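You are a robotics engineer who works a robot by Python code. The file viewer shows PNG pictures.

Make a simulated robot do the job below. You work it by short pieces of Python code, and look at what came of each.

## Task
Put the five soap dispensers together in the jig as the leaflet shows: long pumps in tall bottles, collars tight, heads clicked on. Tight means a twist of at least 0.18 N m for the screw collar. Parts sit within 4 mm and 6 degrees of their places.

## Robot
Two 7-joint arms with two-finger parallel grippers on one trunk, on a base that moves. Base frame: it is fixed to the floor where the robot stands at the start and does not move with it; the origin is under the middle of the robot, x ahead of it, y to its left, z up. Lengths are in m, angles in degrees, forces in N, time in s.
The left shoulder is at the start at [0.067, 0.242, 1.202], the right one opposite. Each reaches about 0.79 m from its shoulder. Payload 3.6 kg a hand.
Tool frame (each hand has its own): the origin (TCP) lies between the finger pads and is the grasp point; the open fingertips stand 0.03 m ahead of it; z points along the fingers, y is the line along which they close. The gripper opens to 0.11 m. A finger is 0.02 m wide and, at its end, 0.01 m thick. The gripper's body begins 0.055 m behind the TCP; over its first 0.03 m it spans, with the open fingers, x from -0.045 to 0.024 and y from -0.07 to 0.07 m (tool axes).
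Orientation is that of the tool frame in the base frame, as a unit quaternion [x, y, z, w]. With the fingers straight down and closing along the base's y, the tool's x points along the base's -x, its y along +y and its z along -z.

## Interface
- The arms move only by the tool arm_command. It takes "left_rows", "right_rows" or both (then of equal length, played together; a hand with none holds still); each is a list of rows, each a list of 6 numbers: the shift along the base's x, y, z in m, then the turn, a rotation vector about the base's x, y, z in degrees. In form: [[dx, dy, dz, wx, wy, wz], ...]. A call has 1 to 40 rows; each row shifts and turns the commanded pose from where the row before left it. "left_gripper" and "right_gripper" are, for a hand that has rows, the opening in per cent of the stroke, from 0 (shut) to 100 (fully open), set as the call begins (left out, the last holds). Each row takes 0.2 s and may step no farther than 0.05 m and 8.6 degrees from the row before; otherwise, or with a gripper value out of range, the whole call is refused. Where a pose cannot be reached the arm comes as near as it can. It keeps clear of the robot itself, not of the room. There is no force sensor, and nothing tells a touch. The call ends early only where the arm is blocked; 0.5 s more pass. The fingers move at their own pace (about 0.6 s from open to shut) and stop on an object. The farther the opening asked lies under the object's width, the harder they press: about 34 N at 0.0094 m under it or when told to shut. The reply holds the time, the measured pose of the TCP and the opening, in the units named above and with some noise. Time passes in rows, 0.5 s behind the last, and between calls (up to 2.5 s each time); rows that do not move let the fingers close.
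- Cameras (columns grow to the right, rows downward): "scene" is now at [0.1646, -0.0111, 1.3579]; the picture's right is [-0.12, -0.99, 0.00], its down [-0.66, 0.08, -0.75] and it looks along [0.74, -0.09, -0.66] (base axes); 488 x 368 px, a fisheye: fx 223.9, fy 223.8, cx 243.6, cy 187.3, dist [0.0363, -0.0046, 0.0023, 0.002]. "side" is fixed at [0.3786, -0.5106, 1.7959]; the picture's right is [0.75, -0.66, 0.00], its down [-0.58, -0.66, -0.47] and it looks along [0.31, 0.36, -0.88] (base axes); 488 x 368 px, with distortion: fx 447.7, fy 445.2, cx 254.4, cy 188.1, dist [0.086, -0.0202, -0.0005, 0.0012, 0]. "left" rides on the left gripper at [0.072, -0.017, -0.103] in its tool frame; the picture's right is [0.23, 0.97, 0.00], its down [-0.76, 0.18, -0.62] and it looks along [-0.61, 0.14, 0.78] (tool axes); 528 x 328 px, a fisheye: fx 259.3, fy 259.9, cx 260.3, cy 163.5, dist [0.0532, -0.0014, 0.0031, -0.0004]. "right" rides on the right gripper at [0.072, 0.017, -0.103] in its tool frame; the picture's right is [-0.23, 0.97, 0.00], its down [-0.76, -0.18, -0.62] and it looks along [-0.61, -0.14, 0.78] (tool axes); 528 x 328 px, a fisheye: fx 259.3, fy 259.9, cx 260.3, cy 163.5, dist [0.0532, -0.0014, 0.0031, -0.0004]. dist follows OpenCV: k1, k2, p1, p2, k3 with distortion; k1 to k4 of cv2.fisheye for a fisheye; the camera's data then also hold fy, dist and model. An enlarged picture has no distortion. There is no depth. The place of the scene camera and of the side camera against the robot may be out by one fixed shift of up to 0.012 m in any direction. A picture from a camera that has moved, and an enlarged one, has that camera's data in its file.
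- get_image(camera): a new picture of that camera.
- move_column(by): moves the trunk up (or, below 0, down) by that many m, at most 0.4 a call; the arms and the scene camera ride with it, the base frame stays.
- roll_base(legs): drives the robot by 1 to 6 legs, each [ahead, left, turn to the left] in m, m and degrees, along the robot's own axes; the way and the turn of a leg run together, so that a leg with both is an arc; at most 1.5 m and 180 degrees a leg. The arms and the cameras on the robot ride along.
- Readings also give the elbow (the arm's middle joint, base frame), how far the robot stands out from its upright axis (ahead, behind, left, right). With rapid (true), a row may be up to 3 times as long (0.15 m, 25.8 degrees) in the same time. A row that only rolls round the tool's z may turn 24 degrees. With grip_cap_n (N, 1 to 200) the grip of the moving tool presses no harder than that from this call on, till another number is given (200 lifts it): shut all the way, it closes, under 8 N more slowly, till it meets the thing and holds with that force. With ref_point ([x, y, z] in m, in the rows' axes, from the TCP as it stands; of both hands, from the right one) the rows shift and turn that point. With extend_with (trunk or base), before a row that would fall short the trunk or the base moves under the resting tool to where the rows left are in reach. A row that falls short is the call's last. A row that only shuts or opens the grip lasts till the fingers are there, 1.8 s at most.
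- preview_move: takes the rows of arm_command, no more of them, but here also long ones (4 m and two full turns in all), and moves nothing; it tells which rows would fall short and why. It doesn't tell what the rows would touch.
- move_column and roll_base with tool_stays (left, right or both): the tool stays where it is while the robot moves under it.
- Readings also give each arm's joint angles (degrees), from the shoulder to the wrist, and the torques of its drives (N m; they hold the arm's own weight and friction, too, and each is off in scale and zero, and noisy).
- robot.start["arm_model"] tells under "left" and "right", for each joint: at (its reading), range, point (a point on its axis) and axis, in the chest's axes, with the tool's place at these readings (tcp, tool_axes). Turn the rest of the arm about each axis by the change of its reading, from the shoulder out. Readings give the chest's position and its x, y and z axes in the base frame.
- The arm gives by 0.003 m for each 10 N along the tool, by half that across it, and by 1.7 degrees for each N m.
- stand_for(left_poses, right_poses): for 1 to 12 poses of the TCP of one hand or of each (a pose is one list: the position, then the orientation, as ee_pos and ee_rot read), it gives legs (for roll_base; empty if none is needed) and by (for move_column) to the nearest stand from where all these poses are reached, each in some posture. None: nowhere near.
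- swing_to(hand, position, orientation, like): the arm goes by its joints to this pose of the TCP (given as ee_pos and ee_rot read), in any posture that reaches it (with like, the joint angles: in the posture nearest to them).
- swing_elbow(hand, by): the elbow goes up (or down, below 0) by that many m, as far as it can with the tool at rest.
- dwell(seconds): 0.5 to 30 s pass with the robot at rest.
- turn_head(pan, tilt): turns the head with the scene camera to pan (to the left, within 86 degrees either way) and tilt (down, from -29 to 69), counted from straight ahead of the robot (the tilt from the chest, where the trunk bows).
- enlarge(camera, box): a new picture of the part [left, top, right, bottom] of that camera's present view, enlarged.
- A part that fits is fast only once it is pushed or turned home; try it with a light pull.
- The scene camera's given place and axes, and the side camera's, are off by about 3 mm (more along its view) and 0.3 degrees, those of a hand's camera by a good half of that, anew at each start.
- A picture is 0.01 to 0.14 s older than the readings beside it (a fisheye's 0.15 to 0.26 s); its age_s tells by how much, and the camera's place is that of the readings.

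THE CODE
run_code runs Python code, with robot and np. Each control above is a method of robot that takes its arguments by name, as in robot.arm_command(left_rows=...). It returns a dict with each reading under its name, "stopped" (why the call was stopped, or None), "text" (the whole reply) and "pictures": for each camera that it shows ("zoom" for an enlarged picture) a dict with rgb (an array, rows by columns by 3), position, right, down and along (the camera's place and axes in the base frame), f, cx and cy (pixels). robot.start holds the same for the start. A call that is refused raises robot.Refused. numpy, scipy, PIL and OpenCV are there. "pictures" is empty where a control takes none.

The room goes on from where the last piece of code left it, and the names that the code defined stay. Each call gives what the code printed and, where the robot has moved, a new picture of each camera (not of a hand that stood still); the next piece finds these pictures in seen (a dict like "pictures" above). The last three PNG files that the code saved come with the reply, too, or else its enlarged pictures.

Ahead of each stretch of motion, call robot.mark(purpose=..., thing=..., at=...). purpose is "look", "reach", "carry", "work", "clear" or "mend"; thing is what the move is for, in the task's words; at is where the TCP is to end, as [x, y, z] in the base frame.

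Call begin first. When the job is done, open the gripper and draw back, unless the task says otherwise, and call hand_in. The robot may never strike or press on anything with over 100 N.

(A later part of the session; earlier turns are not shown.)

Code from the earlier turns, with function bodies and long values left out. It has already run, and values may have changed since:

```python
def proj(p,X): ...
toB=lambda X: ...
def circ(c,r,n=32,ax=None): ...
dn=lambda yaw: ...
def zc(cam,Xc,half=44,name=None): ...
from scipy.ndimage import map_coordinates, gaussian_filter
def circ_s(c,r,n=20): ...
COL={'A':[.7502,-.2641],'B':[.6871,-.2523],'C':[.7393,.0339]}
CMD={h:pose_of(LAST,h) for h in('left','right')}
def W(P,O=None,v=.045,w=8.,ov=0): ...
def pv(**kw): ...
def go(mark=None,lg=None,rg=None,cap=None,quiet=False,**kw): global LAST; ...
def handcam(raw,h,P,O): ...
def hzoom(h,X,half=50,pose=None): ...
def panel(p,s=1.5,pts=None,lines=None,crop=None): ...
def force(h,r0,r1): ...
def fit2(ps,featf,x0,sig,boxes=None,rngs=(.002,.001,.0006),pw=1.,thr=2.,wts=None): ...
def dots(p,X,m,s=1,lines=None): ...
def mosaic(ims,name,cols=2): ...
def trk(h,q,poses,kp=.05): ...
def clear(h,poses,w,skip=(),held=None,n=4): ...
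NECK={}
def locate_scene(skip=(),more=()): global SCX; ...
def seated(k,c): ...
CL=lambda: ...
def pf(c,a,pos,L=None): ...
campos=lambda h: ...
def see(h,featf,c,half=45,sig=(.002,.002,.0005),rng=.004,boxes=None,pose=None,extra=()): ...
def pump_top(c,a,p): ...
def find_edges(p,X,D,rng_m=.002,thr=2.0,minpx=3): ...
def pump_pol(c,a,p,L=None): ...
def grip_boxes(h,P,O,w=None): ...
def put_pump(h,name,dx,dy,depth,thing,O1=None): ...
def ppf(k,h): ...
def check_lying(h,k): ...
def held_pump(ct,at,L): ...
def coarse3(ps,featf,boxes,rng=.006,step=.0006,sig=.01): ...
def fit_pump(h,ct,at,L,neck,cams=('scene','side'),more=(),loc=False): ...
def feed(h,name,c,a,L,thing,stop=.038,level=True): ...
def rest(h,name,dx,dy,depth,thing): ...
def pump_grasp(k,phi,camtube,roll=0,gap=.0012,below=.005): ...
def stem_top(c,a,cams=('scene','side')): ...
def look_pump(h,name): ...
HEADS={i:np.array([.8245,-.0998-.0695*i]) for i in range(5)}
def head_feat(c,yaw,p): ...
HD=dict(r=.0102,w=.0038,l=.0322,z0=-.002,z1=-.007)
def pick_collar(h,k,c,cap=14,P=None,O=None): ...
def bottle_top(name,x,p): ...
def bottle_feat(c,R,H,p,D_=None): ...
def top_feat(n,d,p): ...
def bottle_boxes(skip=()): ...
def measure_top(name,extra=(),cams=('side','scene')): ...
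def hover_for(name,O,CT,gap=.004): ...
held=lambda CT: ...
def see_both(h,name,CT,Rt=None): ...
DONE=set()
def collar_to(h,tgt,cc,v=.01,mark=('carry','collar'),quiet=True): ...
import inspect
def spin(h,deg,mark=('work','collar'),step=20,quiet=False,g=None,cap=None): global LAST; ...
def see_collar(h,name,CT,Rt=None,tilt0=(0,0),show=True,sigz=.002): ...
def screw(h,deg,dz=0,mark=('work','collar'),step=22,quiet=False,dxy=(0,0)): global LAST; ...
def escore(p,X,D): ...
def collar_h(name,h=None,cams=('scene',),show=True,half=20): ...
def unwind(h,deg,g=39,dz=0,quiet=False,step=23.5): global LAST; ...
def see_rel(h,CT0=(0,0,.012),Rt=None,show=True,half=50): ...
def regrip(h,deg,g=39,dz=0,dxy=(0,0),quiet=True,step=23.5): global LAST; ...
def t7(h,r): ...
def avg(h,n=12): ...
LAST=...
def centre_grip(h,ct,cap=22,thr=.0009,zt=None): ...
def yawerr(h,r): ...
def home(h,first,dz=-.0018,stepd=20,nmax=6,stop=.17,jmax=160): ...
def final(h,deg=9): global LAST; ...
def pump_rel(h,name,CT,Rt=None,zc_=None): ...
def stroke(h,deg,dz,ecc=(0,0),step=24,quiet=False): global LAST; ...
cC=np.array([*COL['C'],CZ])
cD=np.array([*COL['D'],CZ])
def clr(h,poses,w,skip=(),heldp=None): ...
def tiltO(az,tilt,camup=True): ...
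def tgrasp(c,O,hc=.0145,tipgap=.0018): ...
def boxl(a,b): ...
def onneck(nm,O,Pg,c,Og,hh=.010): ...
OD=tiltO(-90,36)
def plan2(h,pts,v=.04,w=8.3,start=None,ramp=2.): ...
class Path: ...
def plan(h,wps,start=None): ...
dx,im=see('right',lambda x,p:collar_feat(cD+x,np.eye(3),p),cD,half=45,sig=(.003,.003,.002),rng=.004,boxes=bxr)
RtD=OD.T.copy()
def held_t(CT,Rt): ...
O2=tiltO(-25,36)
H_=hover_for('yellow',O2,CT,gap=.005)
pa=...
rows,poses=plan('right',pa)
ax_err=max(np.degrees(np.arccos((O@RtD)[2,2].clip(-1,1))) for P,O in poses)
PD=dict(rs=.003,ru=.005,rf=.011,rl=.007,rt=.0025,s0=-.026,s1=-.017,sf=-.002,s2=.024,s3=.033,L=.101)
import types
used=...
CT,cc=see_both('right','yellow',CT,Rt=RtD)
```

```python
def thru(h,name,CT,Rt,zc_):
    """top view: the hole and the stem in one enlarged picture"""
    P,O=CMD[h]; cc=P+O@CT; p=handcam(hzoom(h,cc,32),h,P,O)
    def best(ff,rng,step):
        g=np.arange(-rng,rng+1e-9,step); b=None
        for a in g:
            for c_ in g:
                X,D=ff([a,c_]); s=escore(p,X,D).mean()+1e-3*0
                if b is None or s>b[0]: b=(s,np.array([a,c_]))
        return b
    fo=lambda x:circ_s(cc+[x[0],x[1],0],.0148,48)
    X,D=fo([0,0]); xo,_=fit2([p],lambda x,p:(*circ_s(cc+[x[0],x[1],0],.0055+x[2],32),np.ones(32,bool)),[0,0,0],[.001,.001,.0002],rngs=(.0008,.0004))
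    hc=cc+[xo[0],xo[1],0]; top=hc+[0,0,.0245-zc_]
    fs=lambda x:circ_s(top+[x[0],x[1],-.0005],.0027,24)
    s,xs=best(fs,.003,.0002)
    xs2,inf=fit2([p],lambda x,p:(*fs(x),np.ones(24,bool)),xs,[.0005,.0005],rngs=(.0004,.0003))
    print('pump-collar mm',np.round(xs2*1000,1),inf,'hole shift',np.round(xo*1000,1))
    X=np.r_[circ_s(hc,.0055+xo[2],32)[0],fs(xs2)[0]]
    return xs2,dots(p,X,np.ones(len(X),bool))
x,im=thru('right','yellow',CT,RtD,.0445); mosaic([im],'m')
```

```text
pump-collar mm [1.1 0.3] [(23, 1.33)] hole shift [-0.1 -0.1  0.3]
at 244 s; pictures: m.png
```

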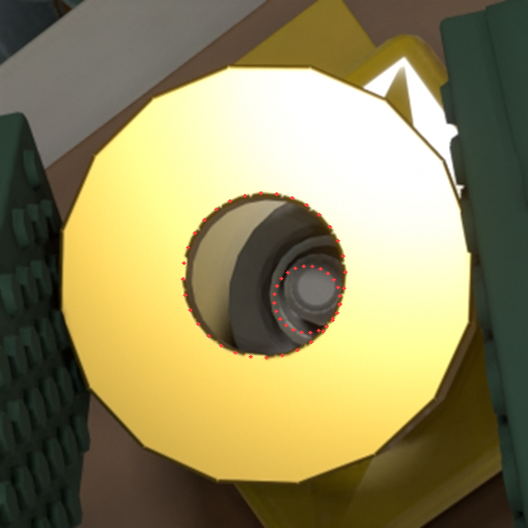

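```python
def thru(h,name,CT,Rt,zc_,rng=.0035):
    P,O=CMD[h]; cc=P+O@CT; p=handcam(hzoom(h,cc,32),h,P,O)
    xo,_=fit2([p],lambda x,p:(*circ_s(cc+[x[0],x[1],0],.0055+x[2],32),np.ones(32,bool)),[0,0,0],[.001,.001,.0002],rngs=(.0008,.0004))
    hc=cc+[xo[0],xo[1],0]; top=hc+[0,0,.0245-zc_]
    lum=gaussian_filter(np.asarray(p['rgb'],float).mean(2),1.)
    def val(X): q=proj(p,toB(X)); return map_coordinates(lum,[q[:,1],q[:,0]],order=1,mode='nearest')
    g=np.arange(-rng,rng+1e-9,.0001); b=None; c1=circ_s([0,0,0],.0013,16)[0]; c2=circ_s([0,0,-.0003],.0022,16)[0]
    for a in g:
        for c_ in g:
            t=top+[a,c_,0]; s=np.clip(val(t+c1)-val(t+c2),-20,20).mean()
            if b is None or s>b[0]: b=(s,np.array([a,c_]))
    xs=b[1]; print('pump-collar mm',np.round(xs*1000,1),round(b[0],1),'hole shift',np.round(xo*1000,1))
    X=np.r_[circ_s(hc,.0055+xo[2],32)[0],circ_s(top+[*xs,0],.0018,12)[0]]
    return xs,dots(p,X,np.ones(len(X),bool))
x,im=thru('right','yellow',CT,RtD,.0445); mosaic([im],'m')
```

```text
pump-collar mm [0.7 1.5] 20.0 hole shift [-0.1 -0.1  0.3]
at 244 s; pictures: m.png
```

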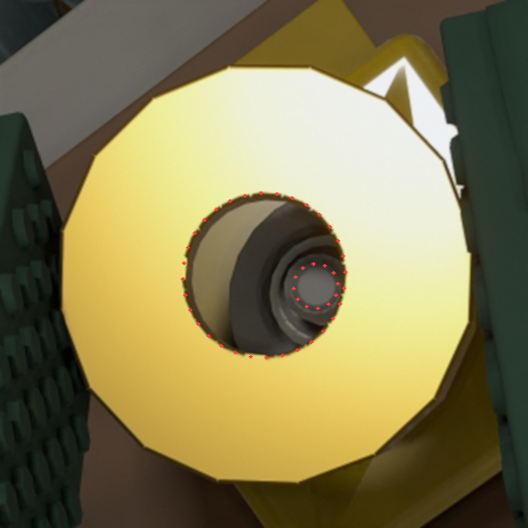

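```python
r0=LAST; P,O=CMD['right']
r=go(('carry','collar'),right=[W(P+[.0011,.0018,-.0215],v=.012)]); print(force('right',r0,r))
CT,cc=see_both('right','yellow',CT,Rt=RtD)
x,im=thru('right','yellow',CT,RtD,cc[2]-NECK['yellow'][2]); mosaic([im],'m2')
```

```text
rows 2 t 244.6 chest z 1.2064
right P [ 0.621  -0.1996  0.9928] dP mm [ 1.5 -1.3 -0.8] dR [ 0.2 -0.3  0.2] grip 0.0291 
   q [90.7, 47.3, -91.5, 105.7, -95.9, 109.2, -133.9] tau [14.34, 0.23, 6.72, 1.42, 0.45, 0.2, 0.02] elbow [ 0.547 -0.478  1.176]
[-0.1 -0.3  0.6]
right true-cmd mm [0.7 0.4 0.6] deg [0.37 0.05 0.11] {'n': 300, 'med': 0.81, 'inl': 0.73} | reading-true [ 0.8 -1.7 -1.4] | cam-true [ 0.5 -0.9 -2.9]
seen shift mm [-0.  -0.1 -0.3] [(32, 1.06)]
collar in tool [-0.0027  0.      0.0172] | collar-stem mm [ 1.1  0.6 23.1] collar-neck [ 0.3  0.2 23.1]
pump-collar mm [-1.7 -0.4] 20.0 hole shift [-0.2 -0.1  0.3]
at 245 s; pictures: scene, right, side, m.png, m2.png
```

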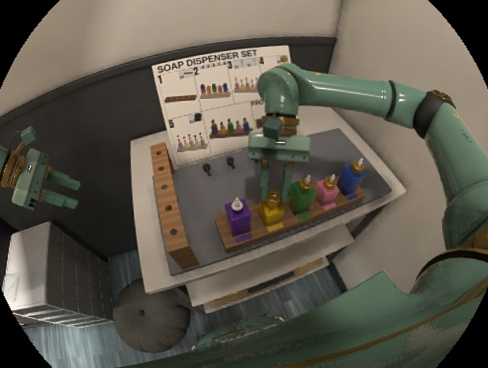

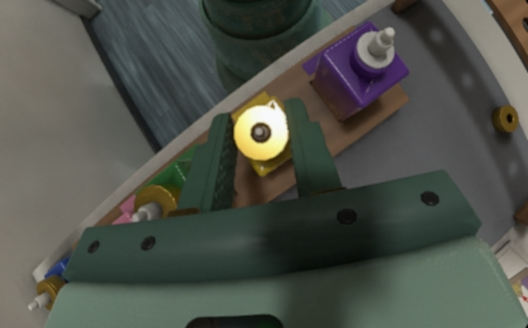

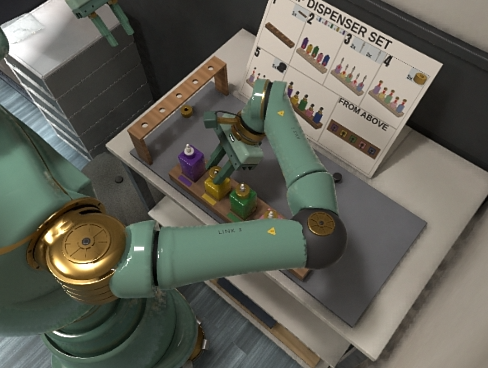

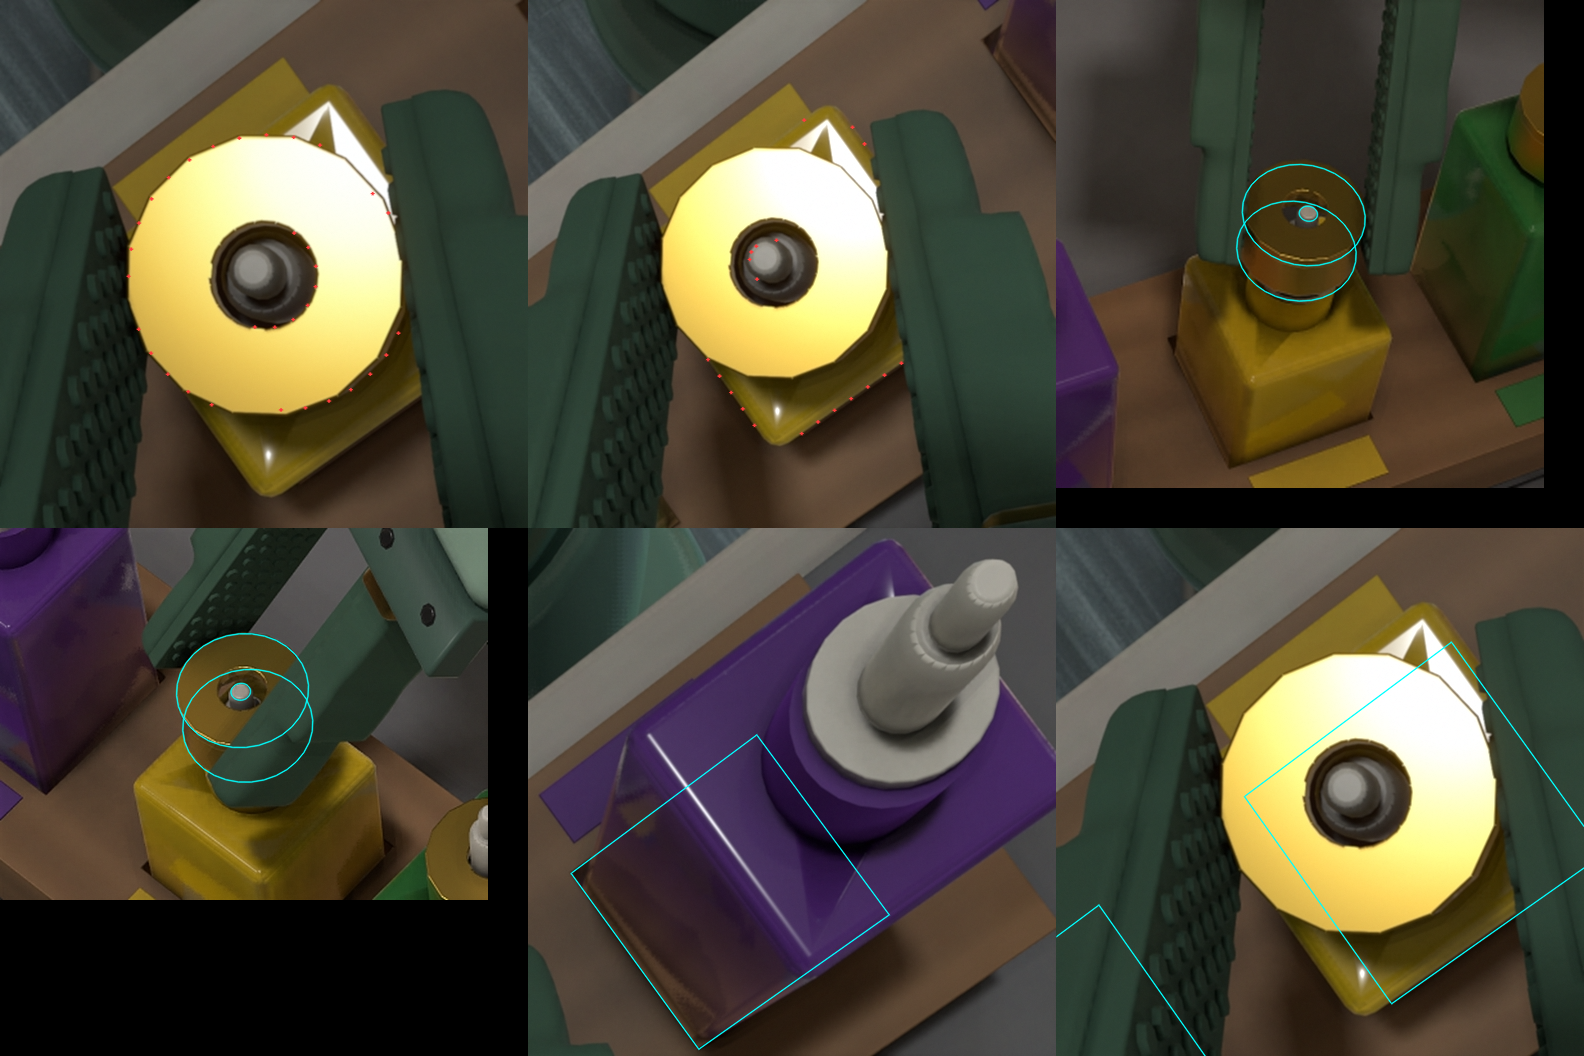

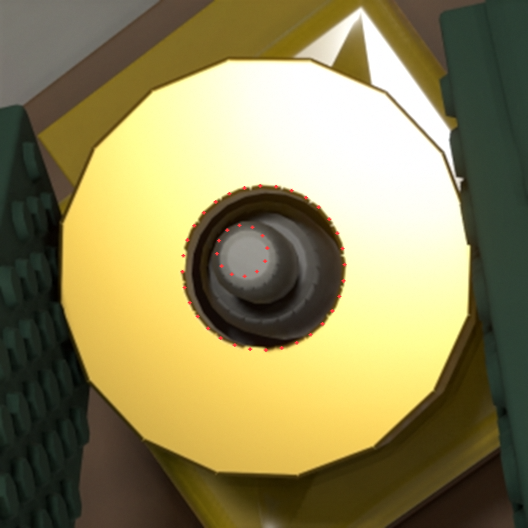

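```python
r0=LAST; P,O=CMD['right']
r=go(('carry','collar'),right=[W(P+[-.0019,-.0003,-.0018],v=.012)]); print(force('right',r0,r))
CT,cc=see_both('right','yellow',CT,Rt=RtD)
x,im=thru('right','yellow',CT,RtD,cc[2]-NECK['yellow'][2]); mosaic([im],'m')
```

```text
rows 1 t 245.1 chest z 1.2064
right P [ 0.62   -0.1994  0.9907] dP mm [ 1.7 -1.1 -1.7] dR [ 0.1 -0.4  0.2] grip 0.0291 
   q [90.4, 47.5, -91.5, 106.1, -96.1, 108.8, -133.6] tau [14.09, 0.44, 6.63, 0.91, 0.55, 0.24, -0.12] elbow [ 0.545 -0.477  1.176]
[ 0.1  0.  -0.4]
right true-cmd mm [ 0.7  0.9 -0.1] deg [ 0.19 -0.32  0.13] {'n': 333, 'med': 0.68, 'inl': 0.76} | reading-true [ 1.  -2.1 -1.6] | cam-true [-0.8 -1.3 -1.4]
seen shift mm [ 0. -0. -0.] [(33, 0.94)]
collar in tool [-0.0028  0.      0.0172] | collar-stem mm [-0.   1.2 21.2] collar-neck [-0.8  0.8 21.2]
pump-collar mm [-0.5 -1.1] 20.0 hole shift [-0.2 -0.1  0.3]
at 245 s; pictures: scene, side, m.png
```

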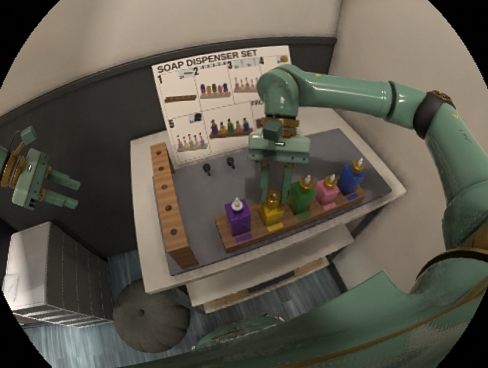

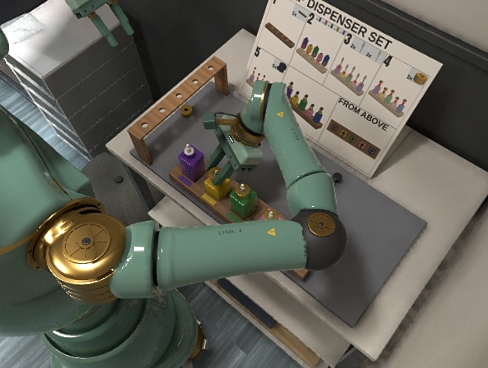

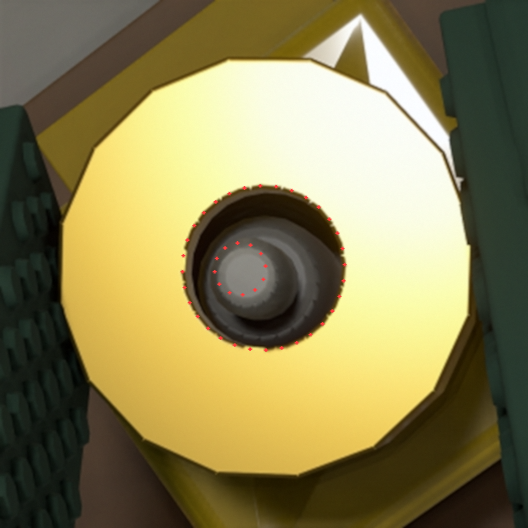

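```python
r0=LAST; P,O=CMD['right']
r=go(('carry','collar'),right=[W(P+[0,-.001,-.0006],v=.012),W(P+[0,-.001,-.004],v=.012)]); print(force('right',r0,r))
CT,cc=see_both('right','yellow',CT,Rt=RtD)
x,im=thru('right','yellow',CT,RtD,cc[2]-NECK['yellow'][2]); mosaic([im],'m2')
```

```text
rows 2 t 246.0 chest z 1.2064
right P [ 0.6197 -0.2002  0.9896] dP mm [ 0.7 -2.   1.3] dR [ 0.2 -0.4  0.2] grip 0.0291 
   q [90.0, 47.5, -91.7, 106.1, -96.2, 108.4, -133.6] tau [14.34, -0.65, 6.91, 0.94, 0.42, 0.24, 0.0] elbow [ 0.545 -0.473  1.174]
[-0.4  0.2  0.1]
right true-cmd mm [-0.5 -0.7  1. ] deg [ 0.23 -0.31  0.13] {'n': 350, 'med': 0.68, 'inl': 0.79} | reading-true [ 1.2 -1.2  0.3] | cam-true [ 0.2  0.1 -1.3]
seen shift mm [ 0. -0. -0.] [(33, 1.01)]
collar in tool [-0.0028  0.      0.0172] | collar-stem mm [-0.5 -0.6 18.2] collar-neck [-1.3 -0.9 18.2]
pump-collar mm [0.1 0.4] 20.0 hole shift [-0.2 -0.1  0.3]
at 246 s; pictures: scene, right, side, m.png, m2.png
```

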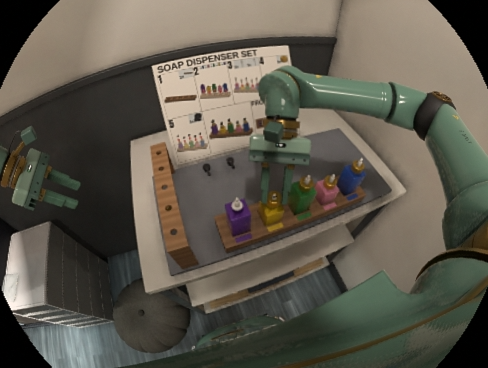

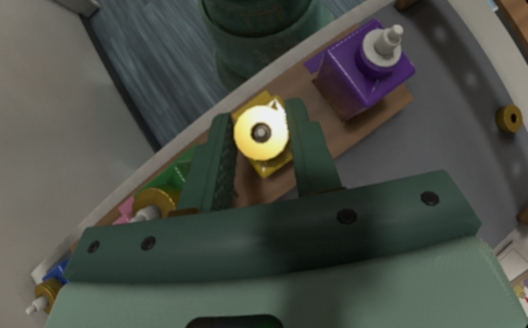

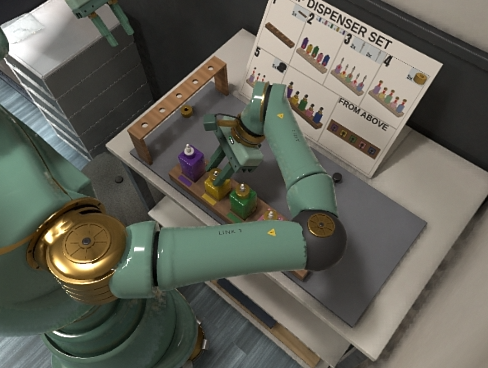

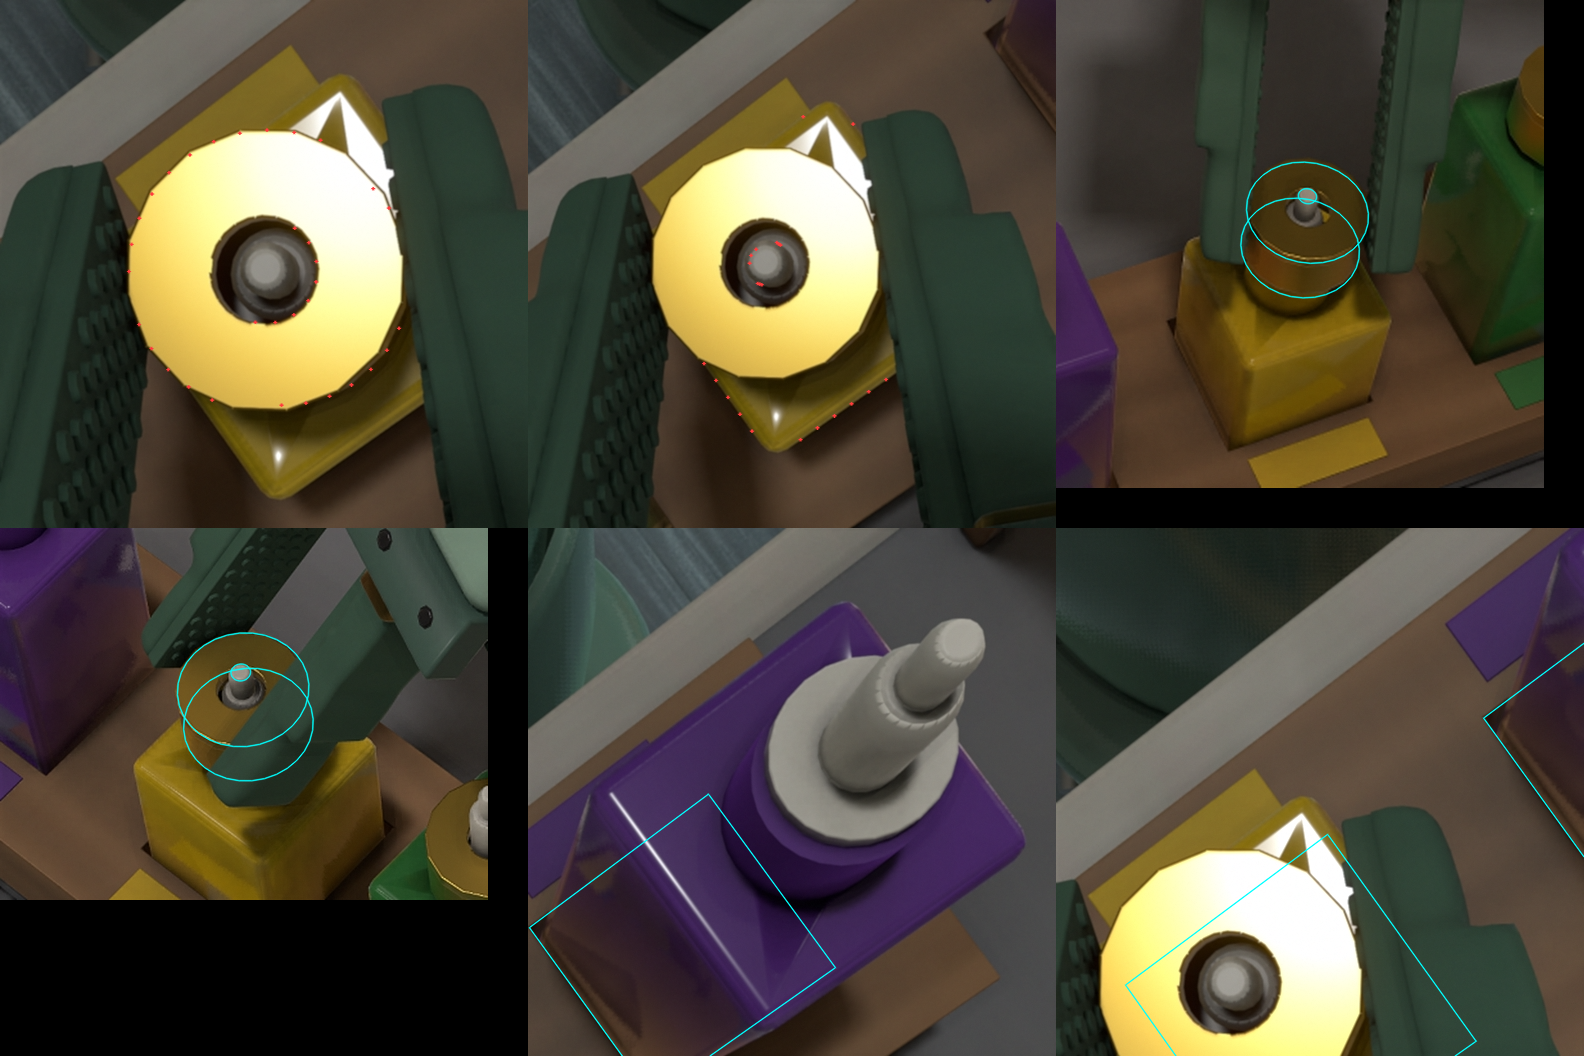

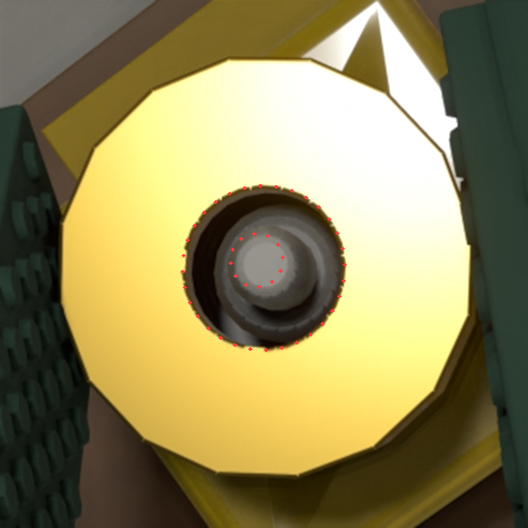

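```python
r0=LAST; P,O=CMD['right']
r=go(('carry','collar'),right=[W(P+[.0006,.0003,-.0011],v=.012),W(P+[.0015,.0007,-.0014],v=.012),W(P+[.0015,.0007,-.0055],v=.004)]); print(force('right',r0,r))
CT,cc=see_both('right','yellow',CT,Rt=RtD)
collar_h('yellow','right',cams=('scene','side'),show=False)
```

```text
rows 4 t 247.1 chest z 1.2064
right P [ 0.6216 -0.1994  0.9838] dP mm [ 1.5 -1.1 -0. ] dR [ 0.2 -0.4  0.2] grip 0.0291 
   q [89.6, 47.1, -91.9, 105.2, -96.5, 108.2, -134.1] tau [14.48, -0.38, 6.65, 0.84, 0.45, 0.3, 0.0] elbow [ 0.548 -0.474  1.174]
[ 0.2  0.4 -0.2]
right true-cmd mm [ 0.5 -0.5  0.6] deg [ 0.25 -0.3   0.11] {'n': 359, 'med': 0.97, 'inl': 0.67} | reading-true [ 1.1 -0.6 -0.6] | cam-true [-0.  -0.6 -1.7]
seen shift mm [-0.  0. -0.] [(32, 0.83)]
collar in tool [-0.0028  0.      0.0172] | collar-stem mm [ 1.4 -0.3 13.2] collar-neck [ 0.6 -0.7 13.2]
scene bottle [-0.4  0.5  0.7] [(18, 0.24)] collar top over neck mm 16.25 score 6.0 2.9
side bottle [ 0.1 -0.2  0. ] [(16, 0.25)] collar top over neck mm 14.5 score 4.9 1.5
at 247 s; pictures: scene, right, side, m.png
```

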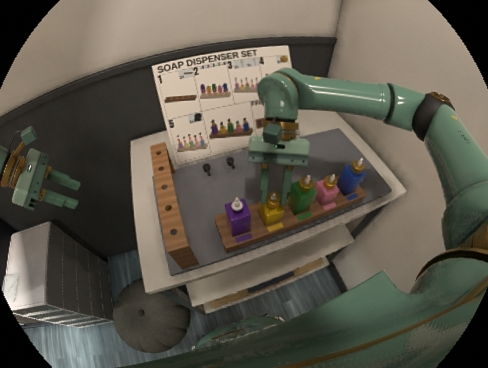

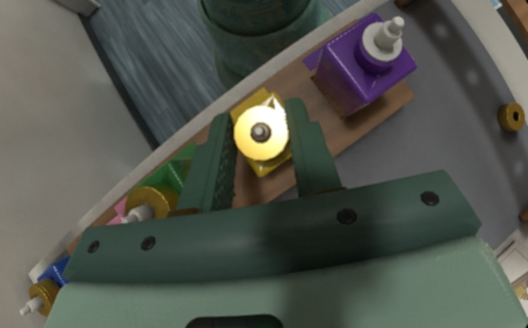

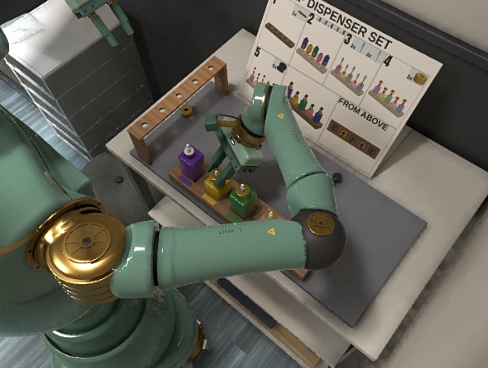

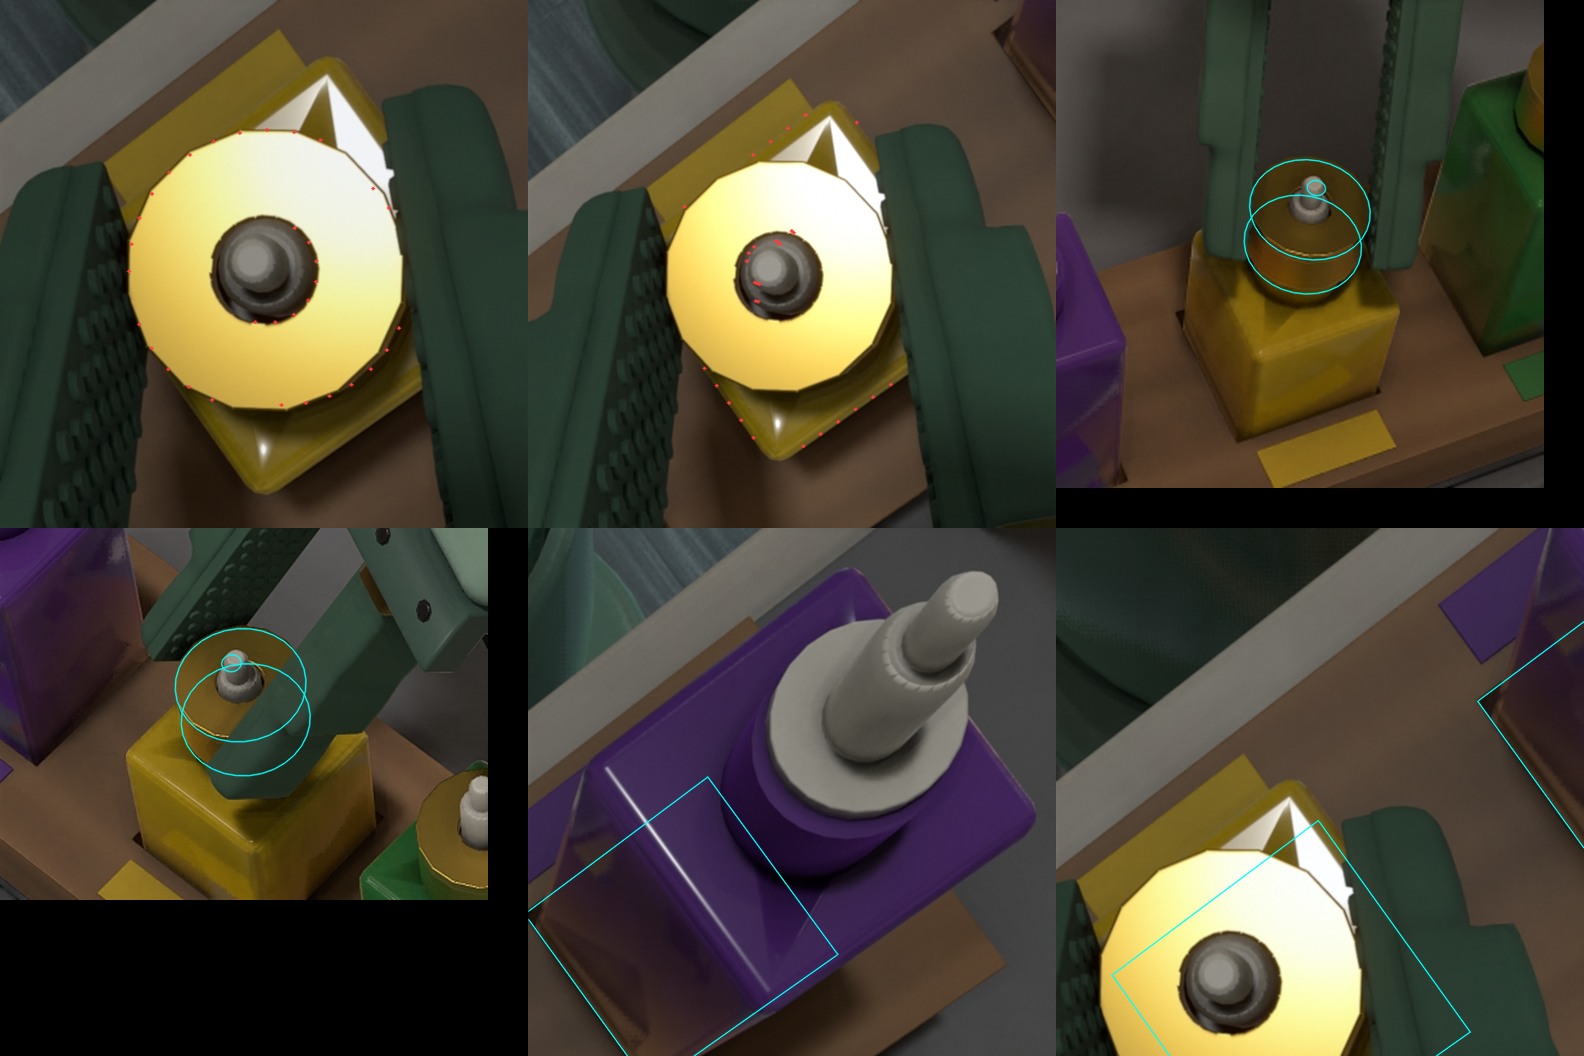

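```python
r0=LAST; P,O=CMD['right']
r=go(('carry','collar'),right=[W(P+[0,.0003,-.003],v=.004)],quiet=True); f=force('right',r0,r); print(f); assert f[2]<7
go(('reach','collar'),rg=40,right=[],quiet=True)
n=NECK['yellow']; Pv=n+[0,0,.0103+.0128]
pa=Path([((CMD['right'][0]+Pv)/2+[0,0,.0015],tiltO(-17,18)),(Pv,dn(-8))])
rows,poses=plan('right',pa); print(len(rows)); clear('right',poses,40,n=5); print(trk('right',LAST['right_joint angles'],[poses[-1]]))
go(('reach','collar'),right=pa)
ct,im=see_rel('right',(0,0,.0128))
collar_h('yellow','right')
```

```text
[0.5 0.7 0.3]
7
clear: tip-yellow_neck 6 mm @2, tip-yellow 9 mm @7, finger-yellow_top 13 mm @2, tip-yellow_top 13 mm @2, finger-green 14 mm @0
([[100, 47, -100, 130, -125, 99, -120]], 14, np.float64(0.0), 99, 39)
rows 7 t 250.2 chest z 1.2064
right P [ 0.6127 -0.1945  0.9774] dP mm [-0.1  0.1 -1.3] dR [ 0.1 -0.4  0. ] grip 0.0403 
   q [97.6, 47.3, -98.0, 130.3, -126.6, 101.0, -120.7] tau [12.96, -1.08, 6.28, 0.41, 0.03, 0.06, -0.09] elbow [ 0.546 -0.476  1.201]
seen shift mm [0.2 0.3 2.7] [(38, 0.4)]
collar in tool mm [-0.1  0.4 10.1]
scene bottle [0.4 0.2 0.3] [(10, 0.04)] collar top over neck mm 10.5 score 5.3 3.0
at 250 s; pictures: scene, right, side, m.png
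```

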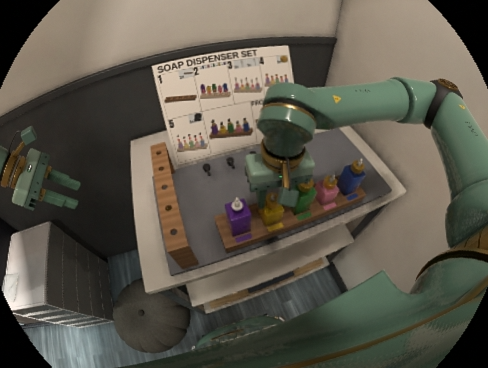

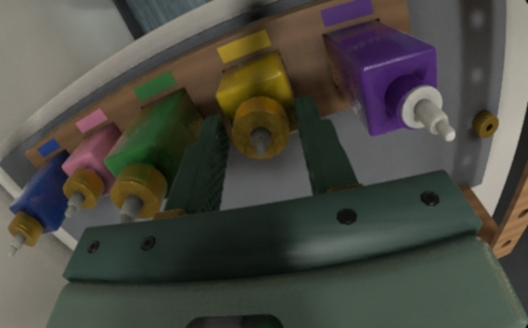

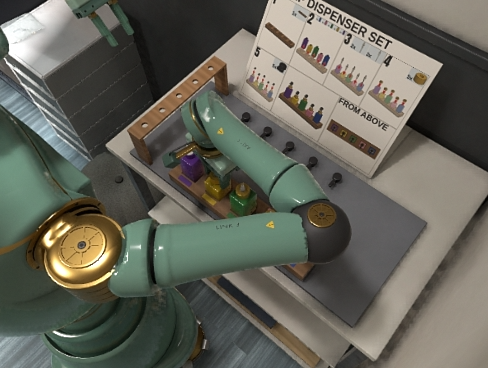

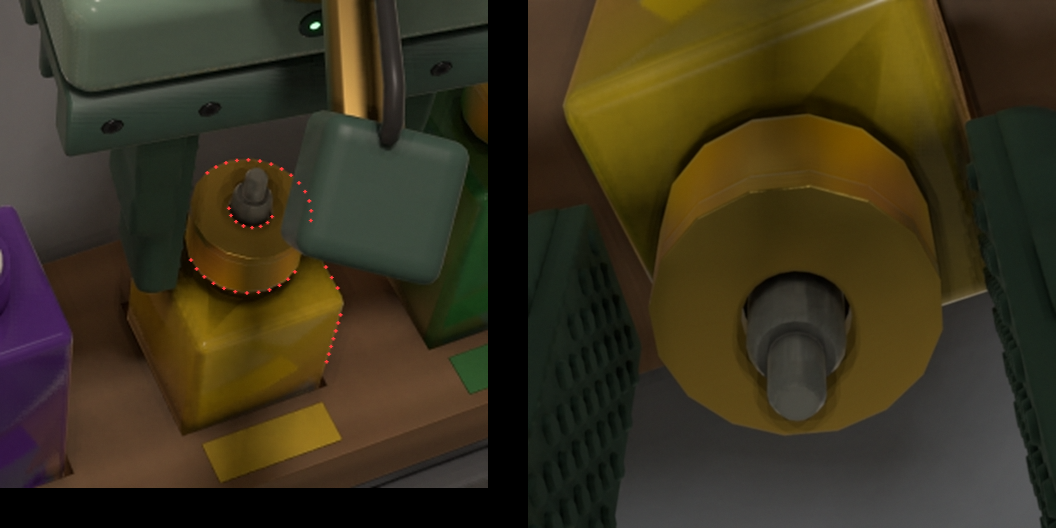

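```python
r0=centre_grip('right',ct,cap=24)
r=stroke('right',-280,-.0025); print(force('right',r0,r))
ct,im0=see_rel('right',(0,0,.0105))
r=regrip('right',290,dz=.002,quiet=False)
ct,im=see_rel('right',(0,0,.0125))
collar_h('yellow','right')
```

```text
shift [-0.  0.  0.] gripped w 0.0289 tau 0.01
t 254.3
right P [ 0.6138 -0.1957  0.9757] dP mm [ 1.1 -1.1 -0.5] dR [0.5 0.2 0.1] grip 0.0289 
   q [69.7, 45.3, -67.6, 129.8, -149.9, 129.2, 140.0] tau [12.47, 1.48, 5.4, 1.09, -0.17, 0.24, -0.07] elbow [ 0.529 -0.47   1.103]
[-0.4  4.9 -0.3]
seen shift mm [-0.1 -0.5  0.1] [(33, 0.52)]
collar in tool mm [ 0.5 -0.  10.4]
t 257.9
right P [ 0.6132 -0.1958  0.9767] dP mm [ 0.4 -1.2 -1.5] dR [ 0.4 -0.4  0.5] grip 0.0385 
   q [109.9, 45.0, -112.4, 130.2, -117.8, 87.7, -125.0] tau [13.09, -2.02, 5.78, 0.0, 0.05, -0.02, -0.04] elbow [ 0.549 -0.467  1.246]
seen shift mm [-0.5  0.6  1.7] [(38, 0.71)]
collar in tool mm [ 0.4  0.6 10.8]
scene bottle [0.8 0.7 0.5] [(11, 0.06)] collar top over neck mm 7.25 score 6.0 3.4
at 258 s; pictures: scene, right, side, m.png
```

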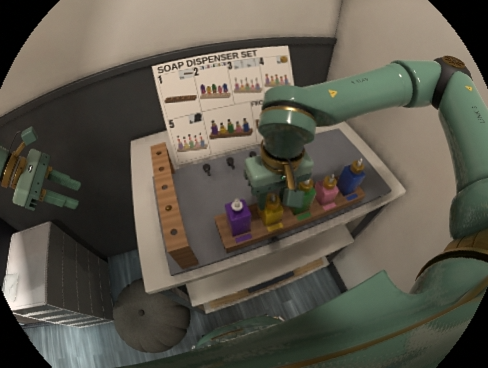

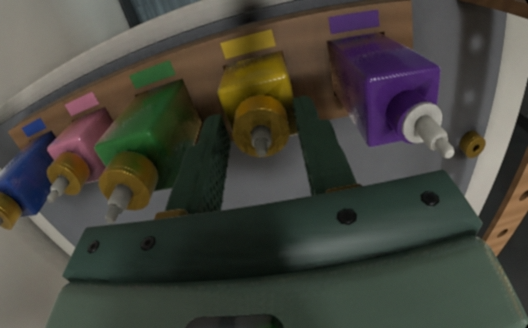

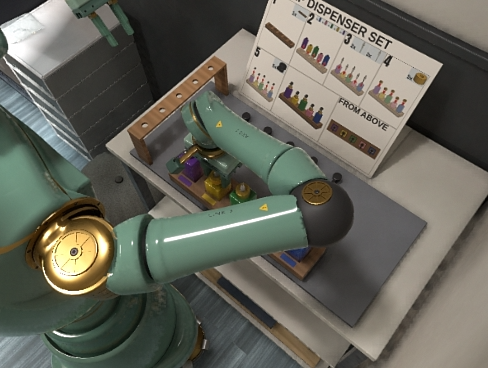

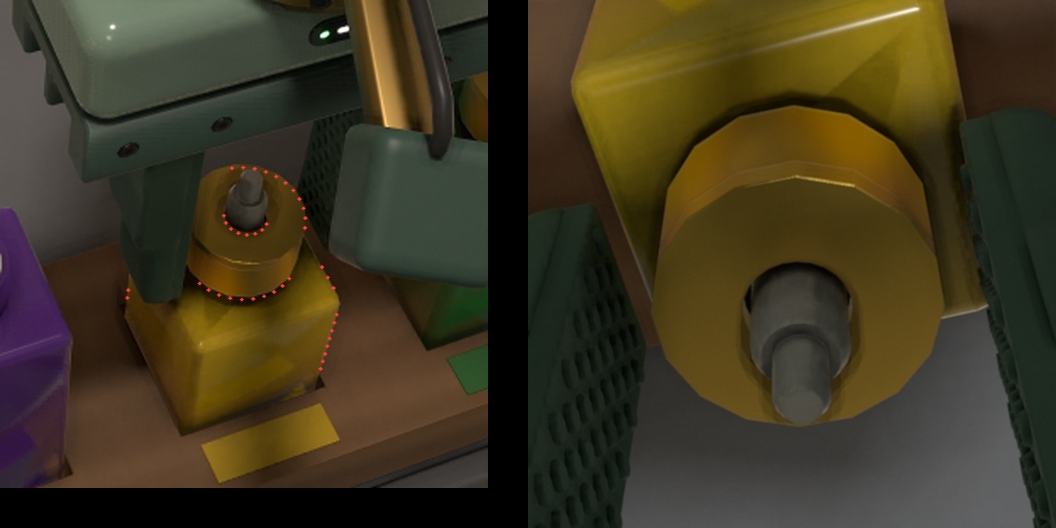

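```python
r0=centre_grip('right',ct,cap=24,zt=.0128)
r=stroke('right',-272,-.0021); print(force('right',r0,r))
ct,im0=see_rel('right',(0,0,.0125))
r=regrip('right',235,quiet=False)
ct,im=see_rel('right',(0,0,.0125))
collar_h('yellow','right')
```

```text
shift [-0.8  0.6  2. ] gripped w 0.029 tau -0.02
t 262.4
right P [ 0.6125 -0.1947  0.9765] dP mm [ 0.5 -0.6 -1.6] dR [0.5 0.3 0.2] grip 0.029 
   q [74.9, 46.3, -72.4, 130.1, -144.5, 124.4, 126.2] tau [12.34, 1.95, 5.86, 1.31, -0.24, -0.14, 0.01] elbow [ 0.535 -0.475  1.118]
[-0.6  1.1  1.1]
seen shift mm [ 0.   0.2 -1. ] [(34, 0.32)]
collar in tool mm [-0.2 -0.  13.5]
t 265.3
right P [ 0.6122 -0.1949  0.977 ] dP mm [ 0.1 -0.8 -1.1] dR [ 0.1 -0.4  0.3] grip 0.0391 
   q [107.0, 46.1, -108.3, 130.8, -120.3, 91.9, -89.2] tau [13.08, -1.69, 6.25, 0.16, 0.06, 0.05, -0.05] elbow [ 0.55  -0.473  1.231]
seen shift mm [ 0.5  1.1 -0.8] [(37, 0.69)]
collar in tool mm [ 0.3  1.2 13.3]
scene bottle [0.2 1.3 0. ] [(12, 0.05)] collar top over neck mm 8.25 score 6.0 3.8
at 265 s; pictures: scene, right, side, m.png
```

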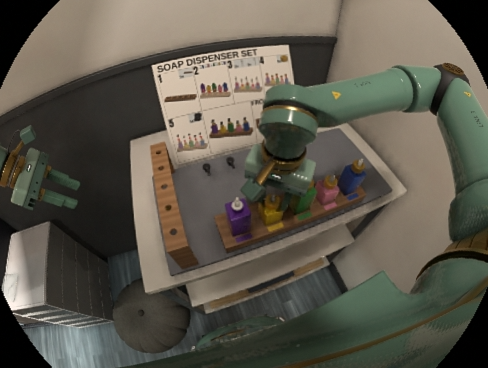

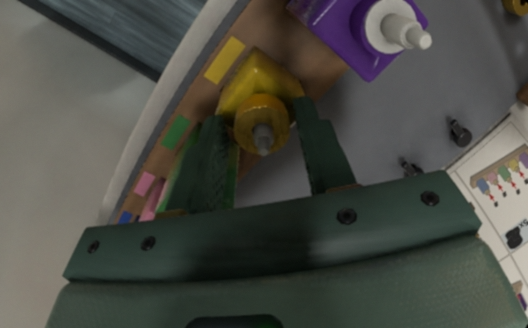

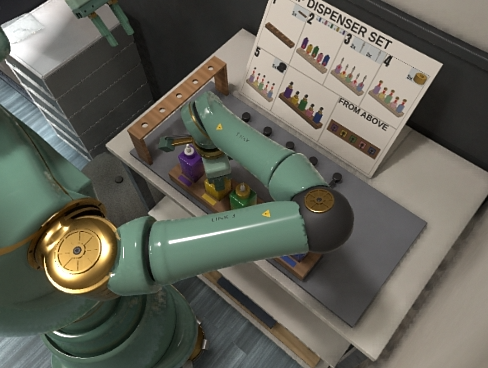

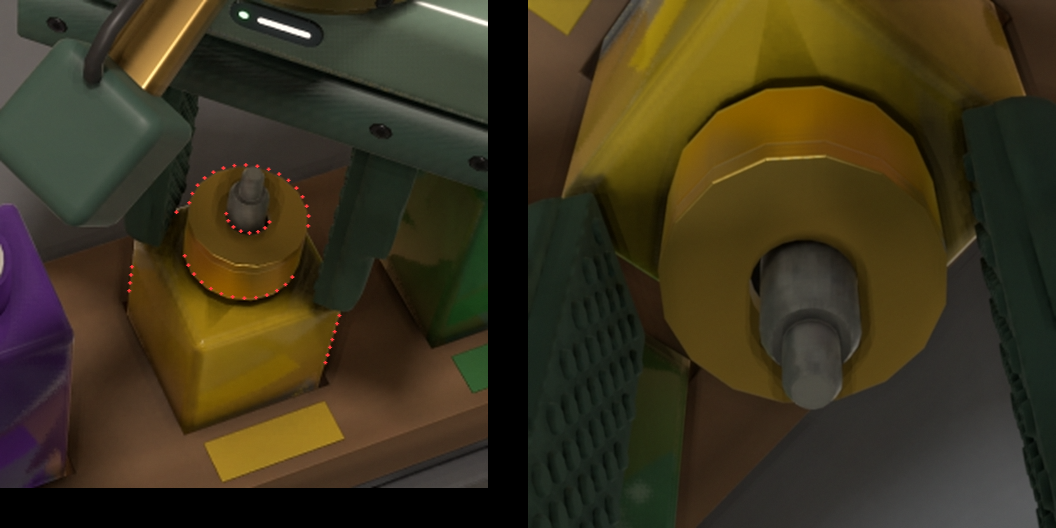

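```python
r0=centre_grip('right',ct,cap=28,zt=.0132,thr=.001)
r=home('right',168,dz=-.0015,stepd=18,jmax=163)
ct,im=see_rel('right',(0,0,.013))
collar_h('yellow','right')
```

```text
shift [0.2 1.3 0. ] gripped w 0.0291 tau 0.0
t 269.0 j7 67.0 tau -0.05 w 0.0291 lag 0.3
t 269.7 j7 82.9 tau 0.23 w 0.0291 lag 0.6
seen shift mm [-1.   1.  -0.6] [(34, 1.05)]
collar in tool mm [-1.4 -0.1 13.6]
scene bottle [0.3 0.8 0. ] [(11, 0.05)] collar top over neck mm 5.75 score 6.0 3.6
at 270 s; pictures: scene, right, side, m.png
```

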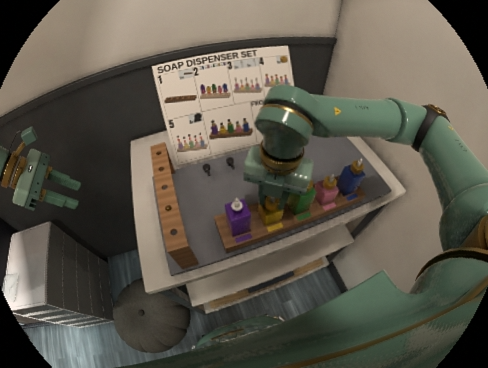

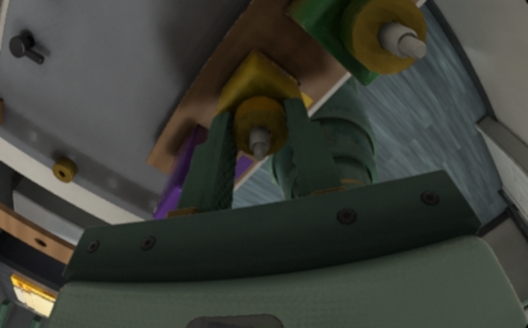

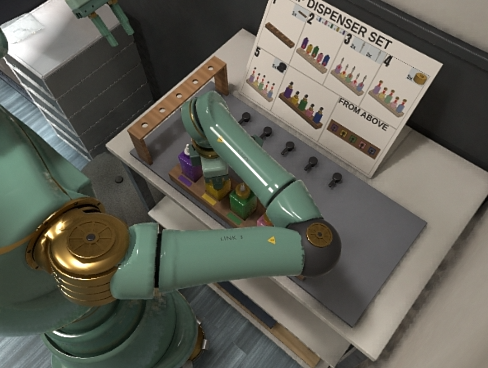

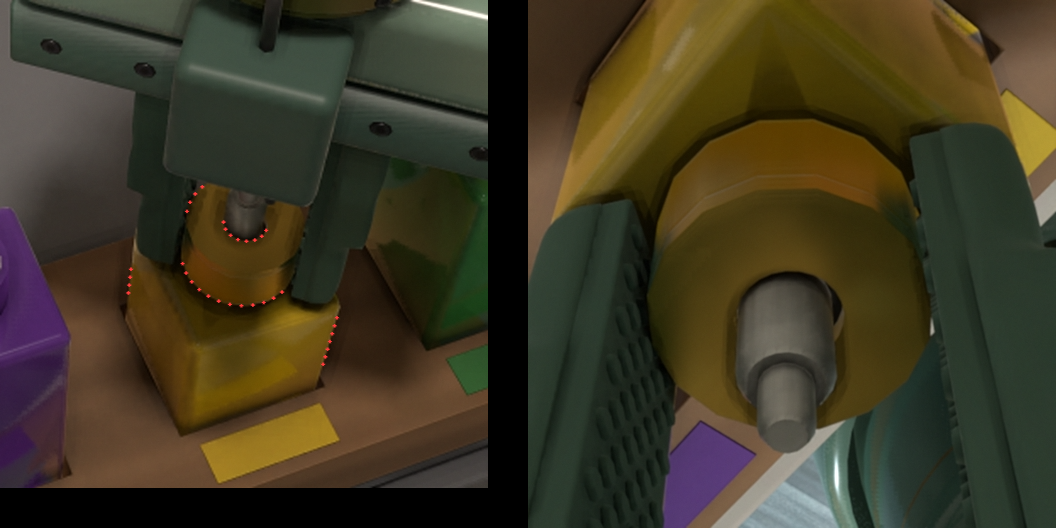

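```python
r=final('right',5)
DONE.add('yellow')
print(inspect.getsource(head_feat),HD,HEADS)
P,O=CMD['right']; print(P,np.degrees(np.arctan2(-O[1,0],-O[0,0])))
h4=np.array([*HEADS[4][:2],.935])
pa=Path([([P[0],P[1],1.03],dn(-212)),([.72,-.26,1.04],dn(-194)),(h4+[-.004,.005,.04],dn(-181)),(h4,dn(-180))])
rows,poses=plan('right',pa); print(len(rows)); clear('right',poses[1:],38,n=8); clear('right',[(h4,dn(-180)),(h4-[0,0,.04],dn(-180))],32,n=8)
pv(right=pa)
```

```text
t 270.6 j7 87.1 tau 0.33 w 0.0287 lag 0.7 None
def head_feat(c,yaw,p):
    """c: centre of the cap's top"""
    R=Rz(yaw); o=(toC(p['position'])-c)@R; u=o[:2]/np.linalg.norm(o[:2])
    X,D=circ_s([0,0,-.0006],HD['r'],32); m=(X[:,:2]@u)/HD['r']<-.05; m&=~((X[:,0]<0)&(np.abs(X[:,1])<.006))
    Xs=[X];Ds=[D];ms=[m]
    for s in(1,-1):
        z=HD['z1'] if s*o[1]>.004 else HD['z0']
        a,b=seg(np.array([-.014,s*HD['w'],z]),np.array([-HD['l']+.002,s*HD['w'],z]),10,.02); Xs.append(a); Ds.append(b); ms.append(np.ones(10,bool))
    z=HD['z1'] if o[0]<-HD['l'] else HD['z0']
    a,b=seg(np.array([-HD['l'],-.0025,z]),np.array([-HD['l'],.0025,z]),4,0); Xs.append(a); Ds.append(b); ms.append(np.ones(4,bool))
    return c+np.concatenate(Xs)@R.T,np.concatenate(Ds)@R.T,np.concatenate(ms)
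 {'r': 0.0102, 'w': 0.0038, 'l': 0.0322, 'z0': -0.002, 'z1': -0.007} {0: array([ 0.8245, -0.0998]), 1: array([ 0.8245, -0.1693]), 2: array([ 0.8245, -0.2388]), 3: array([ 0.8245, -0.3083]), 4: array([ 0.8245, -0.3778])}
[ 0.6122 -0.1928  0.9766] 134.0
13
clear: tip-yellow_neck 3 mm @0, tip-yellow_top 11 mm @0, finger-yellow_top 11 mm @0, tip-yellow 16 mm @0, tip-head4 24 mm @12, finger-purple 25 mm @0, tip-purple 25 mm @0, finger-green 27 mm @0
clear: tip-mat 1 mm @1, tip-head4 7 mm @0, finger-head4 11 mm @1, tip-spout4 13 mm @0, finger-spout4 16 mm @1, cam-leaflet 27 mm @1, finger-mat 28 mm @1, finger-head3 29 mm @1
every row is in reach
at 271 s; pictures: scene, right, side
```

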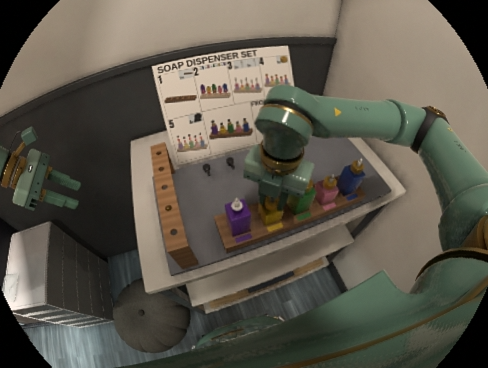

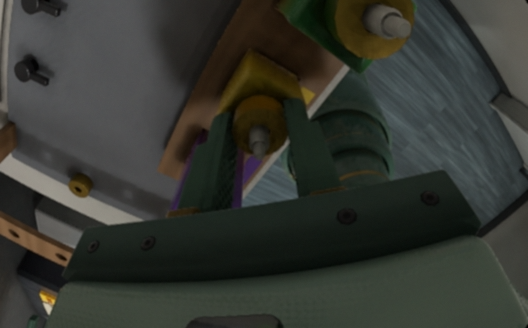

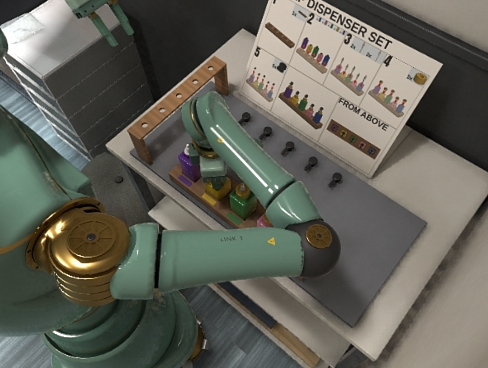

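```python
go(('clear','collar'),rg=38,right=[],quiet=True)
go(('reach','head'),right=pa)
OL=tiltO(90,27); PL=tgrasp(cC,OL)
P,O=CMD['left']
pl=Path([([.738,.13,.965],tiltO(90,30)),(PL+[0,.03,.022],OL)],v=.035)
rows,poses=plan('left',pl); print(len(rows)); clear('left',poses[1:],40,n=6)
clear('left',[poses[-1],(PL+[0,.015,.004],OL),(PL,OL)],40,n=6)
pv(left=pl)
cH=np.array([*HEADS[4],.882])
mosaic([panel(hzoom('right',cH,40),1),panel(zc('scene',cH,14),1),panel(zc('side',np.array([*HEADS[1],.875]),14),1),panel(zc('scene',NECK['yellow'],20),1)],'m',2)
```

```text
rows 13 t 274.2 chest z 1.2076
right P [ 0.8254 -0.3794  0.9352] dP mm [ 0.9 -1.6  0.2] dR [-0.3  0.4  0.1] grip 0.0381 
   q [88.7, 44.7, -90.4, 68.4, -123.6, 98.5, -6.8] tau [17.21, 0.81, 6.38, 0.96, -0.14, -0.12, 0.03] elbow [ 0.556 -0.462  1.17 ]
8
clear: tip-colC 15 mm @7, tip-mat 22 mm @7, finger-colC 41 mm @7, rail-racktop 43 mm @7, finger-mat 45 mm @7, finger-racktop 47 mm @7
clear: tip-mat 0 mm @2, tip-colC 6 mm @0, finger-colC 9 mm @2, house-racktop 18 mm @2, rail-racktop 18 mm @2, finger-mat 23 mm @2
every row is in reach
at 274 s; pictures: scene, right, side, m.png
```

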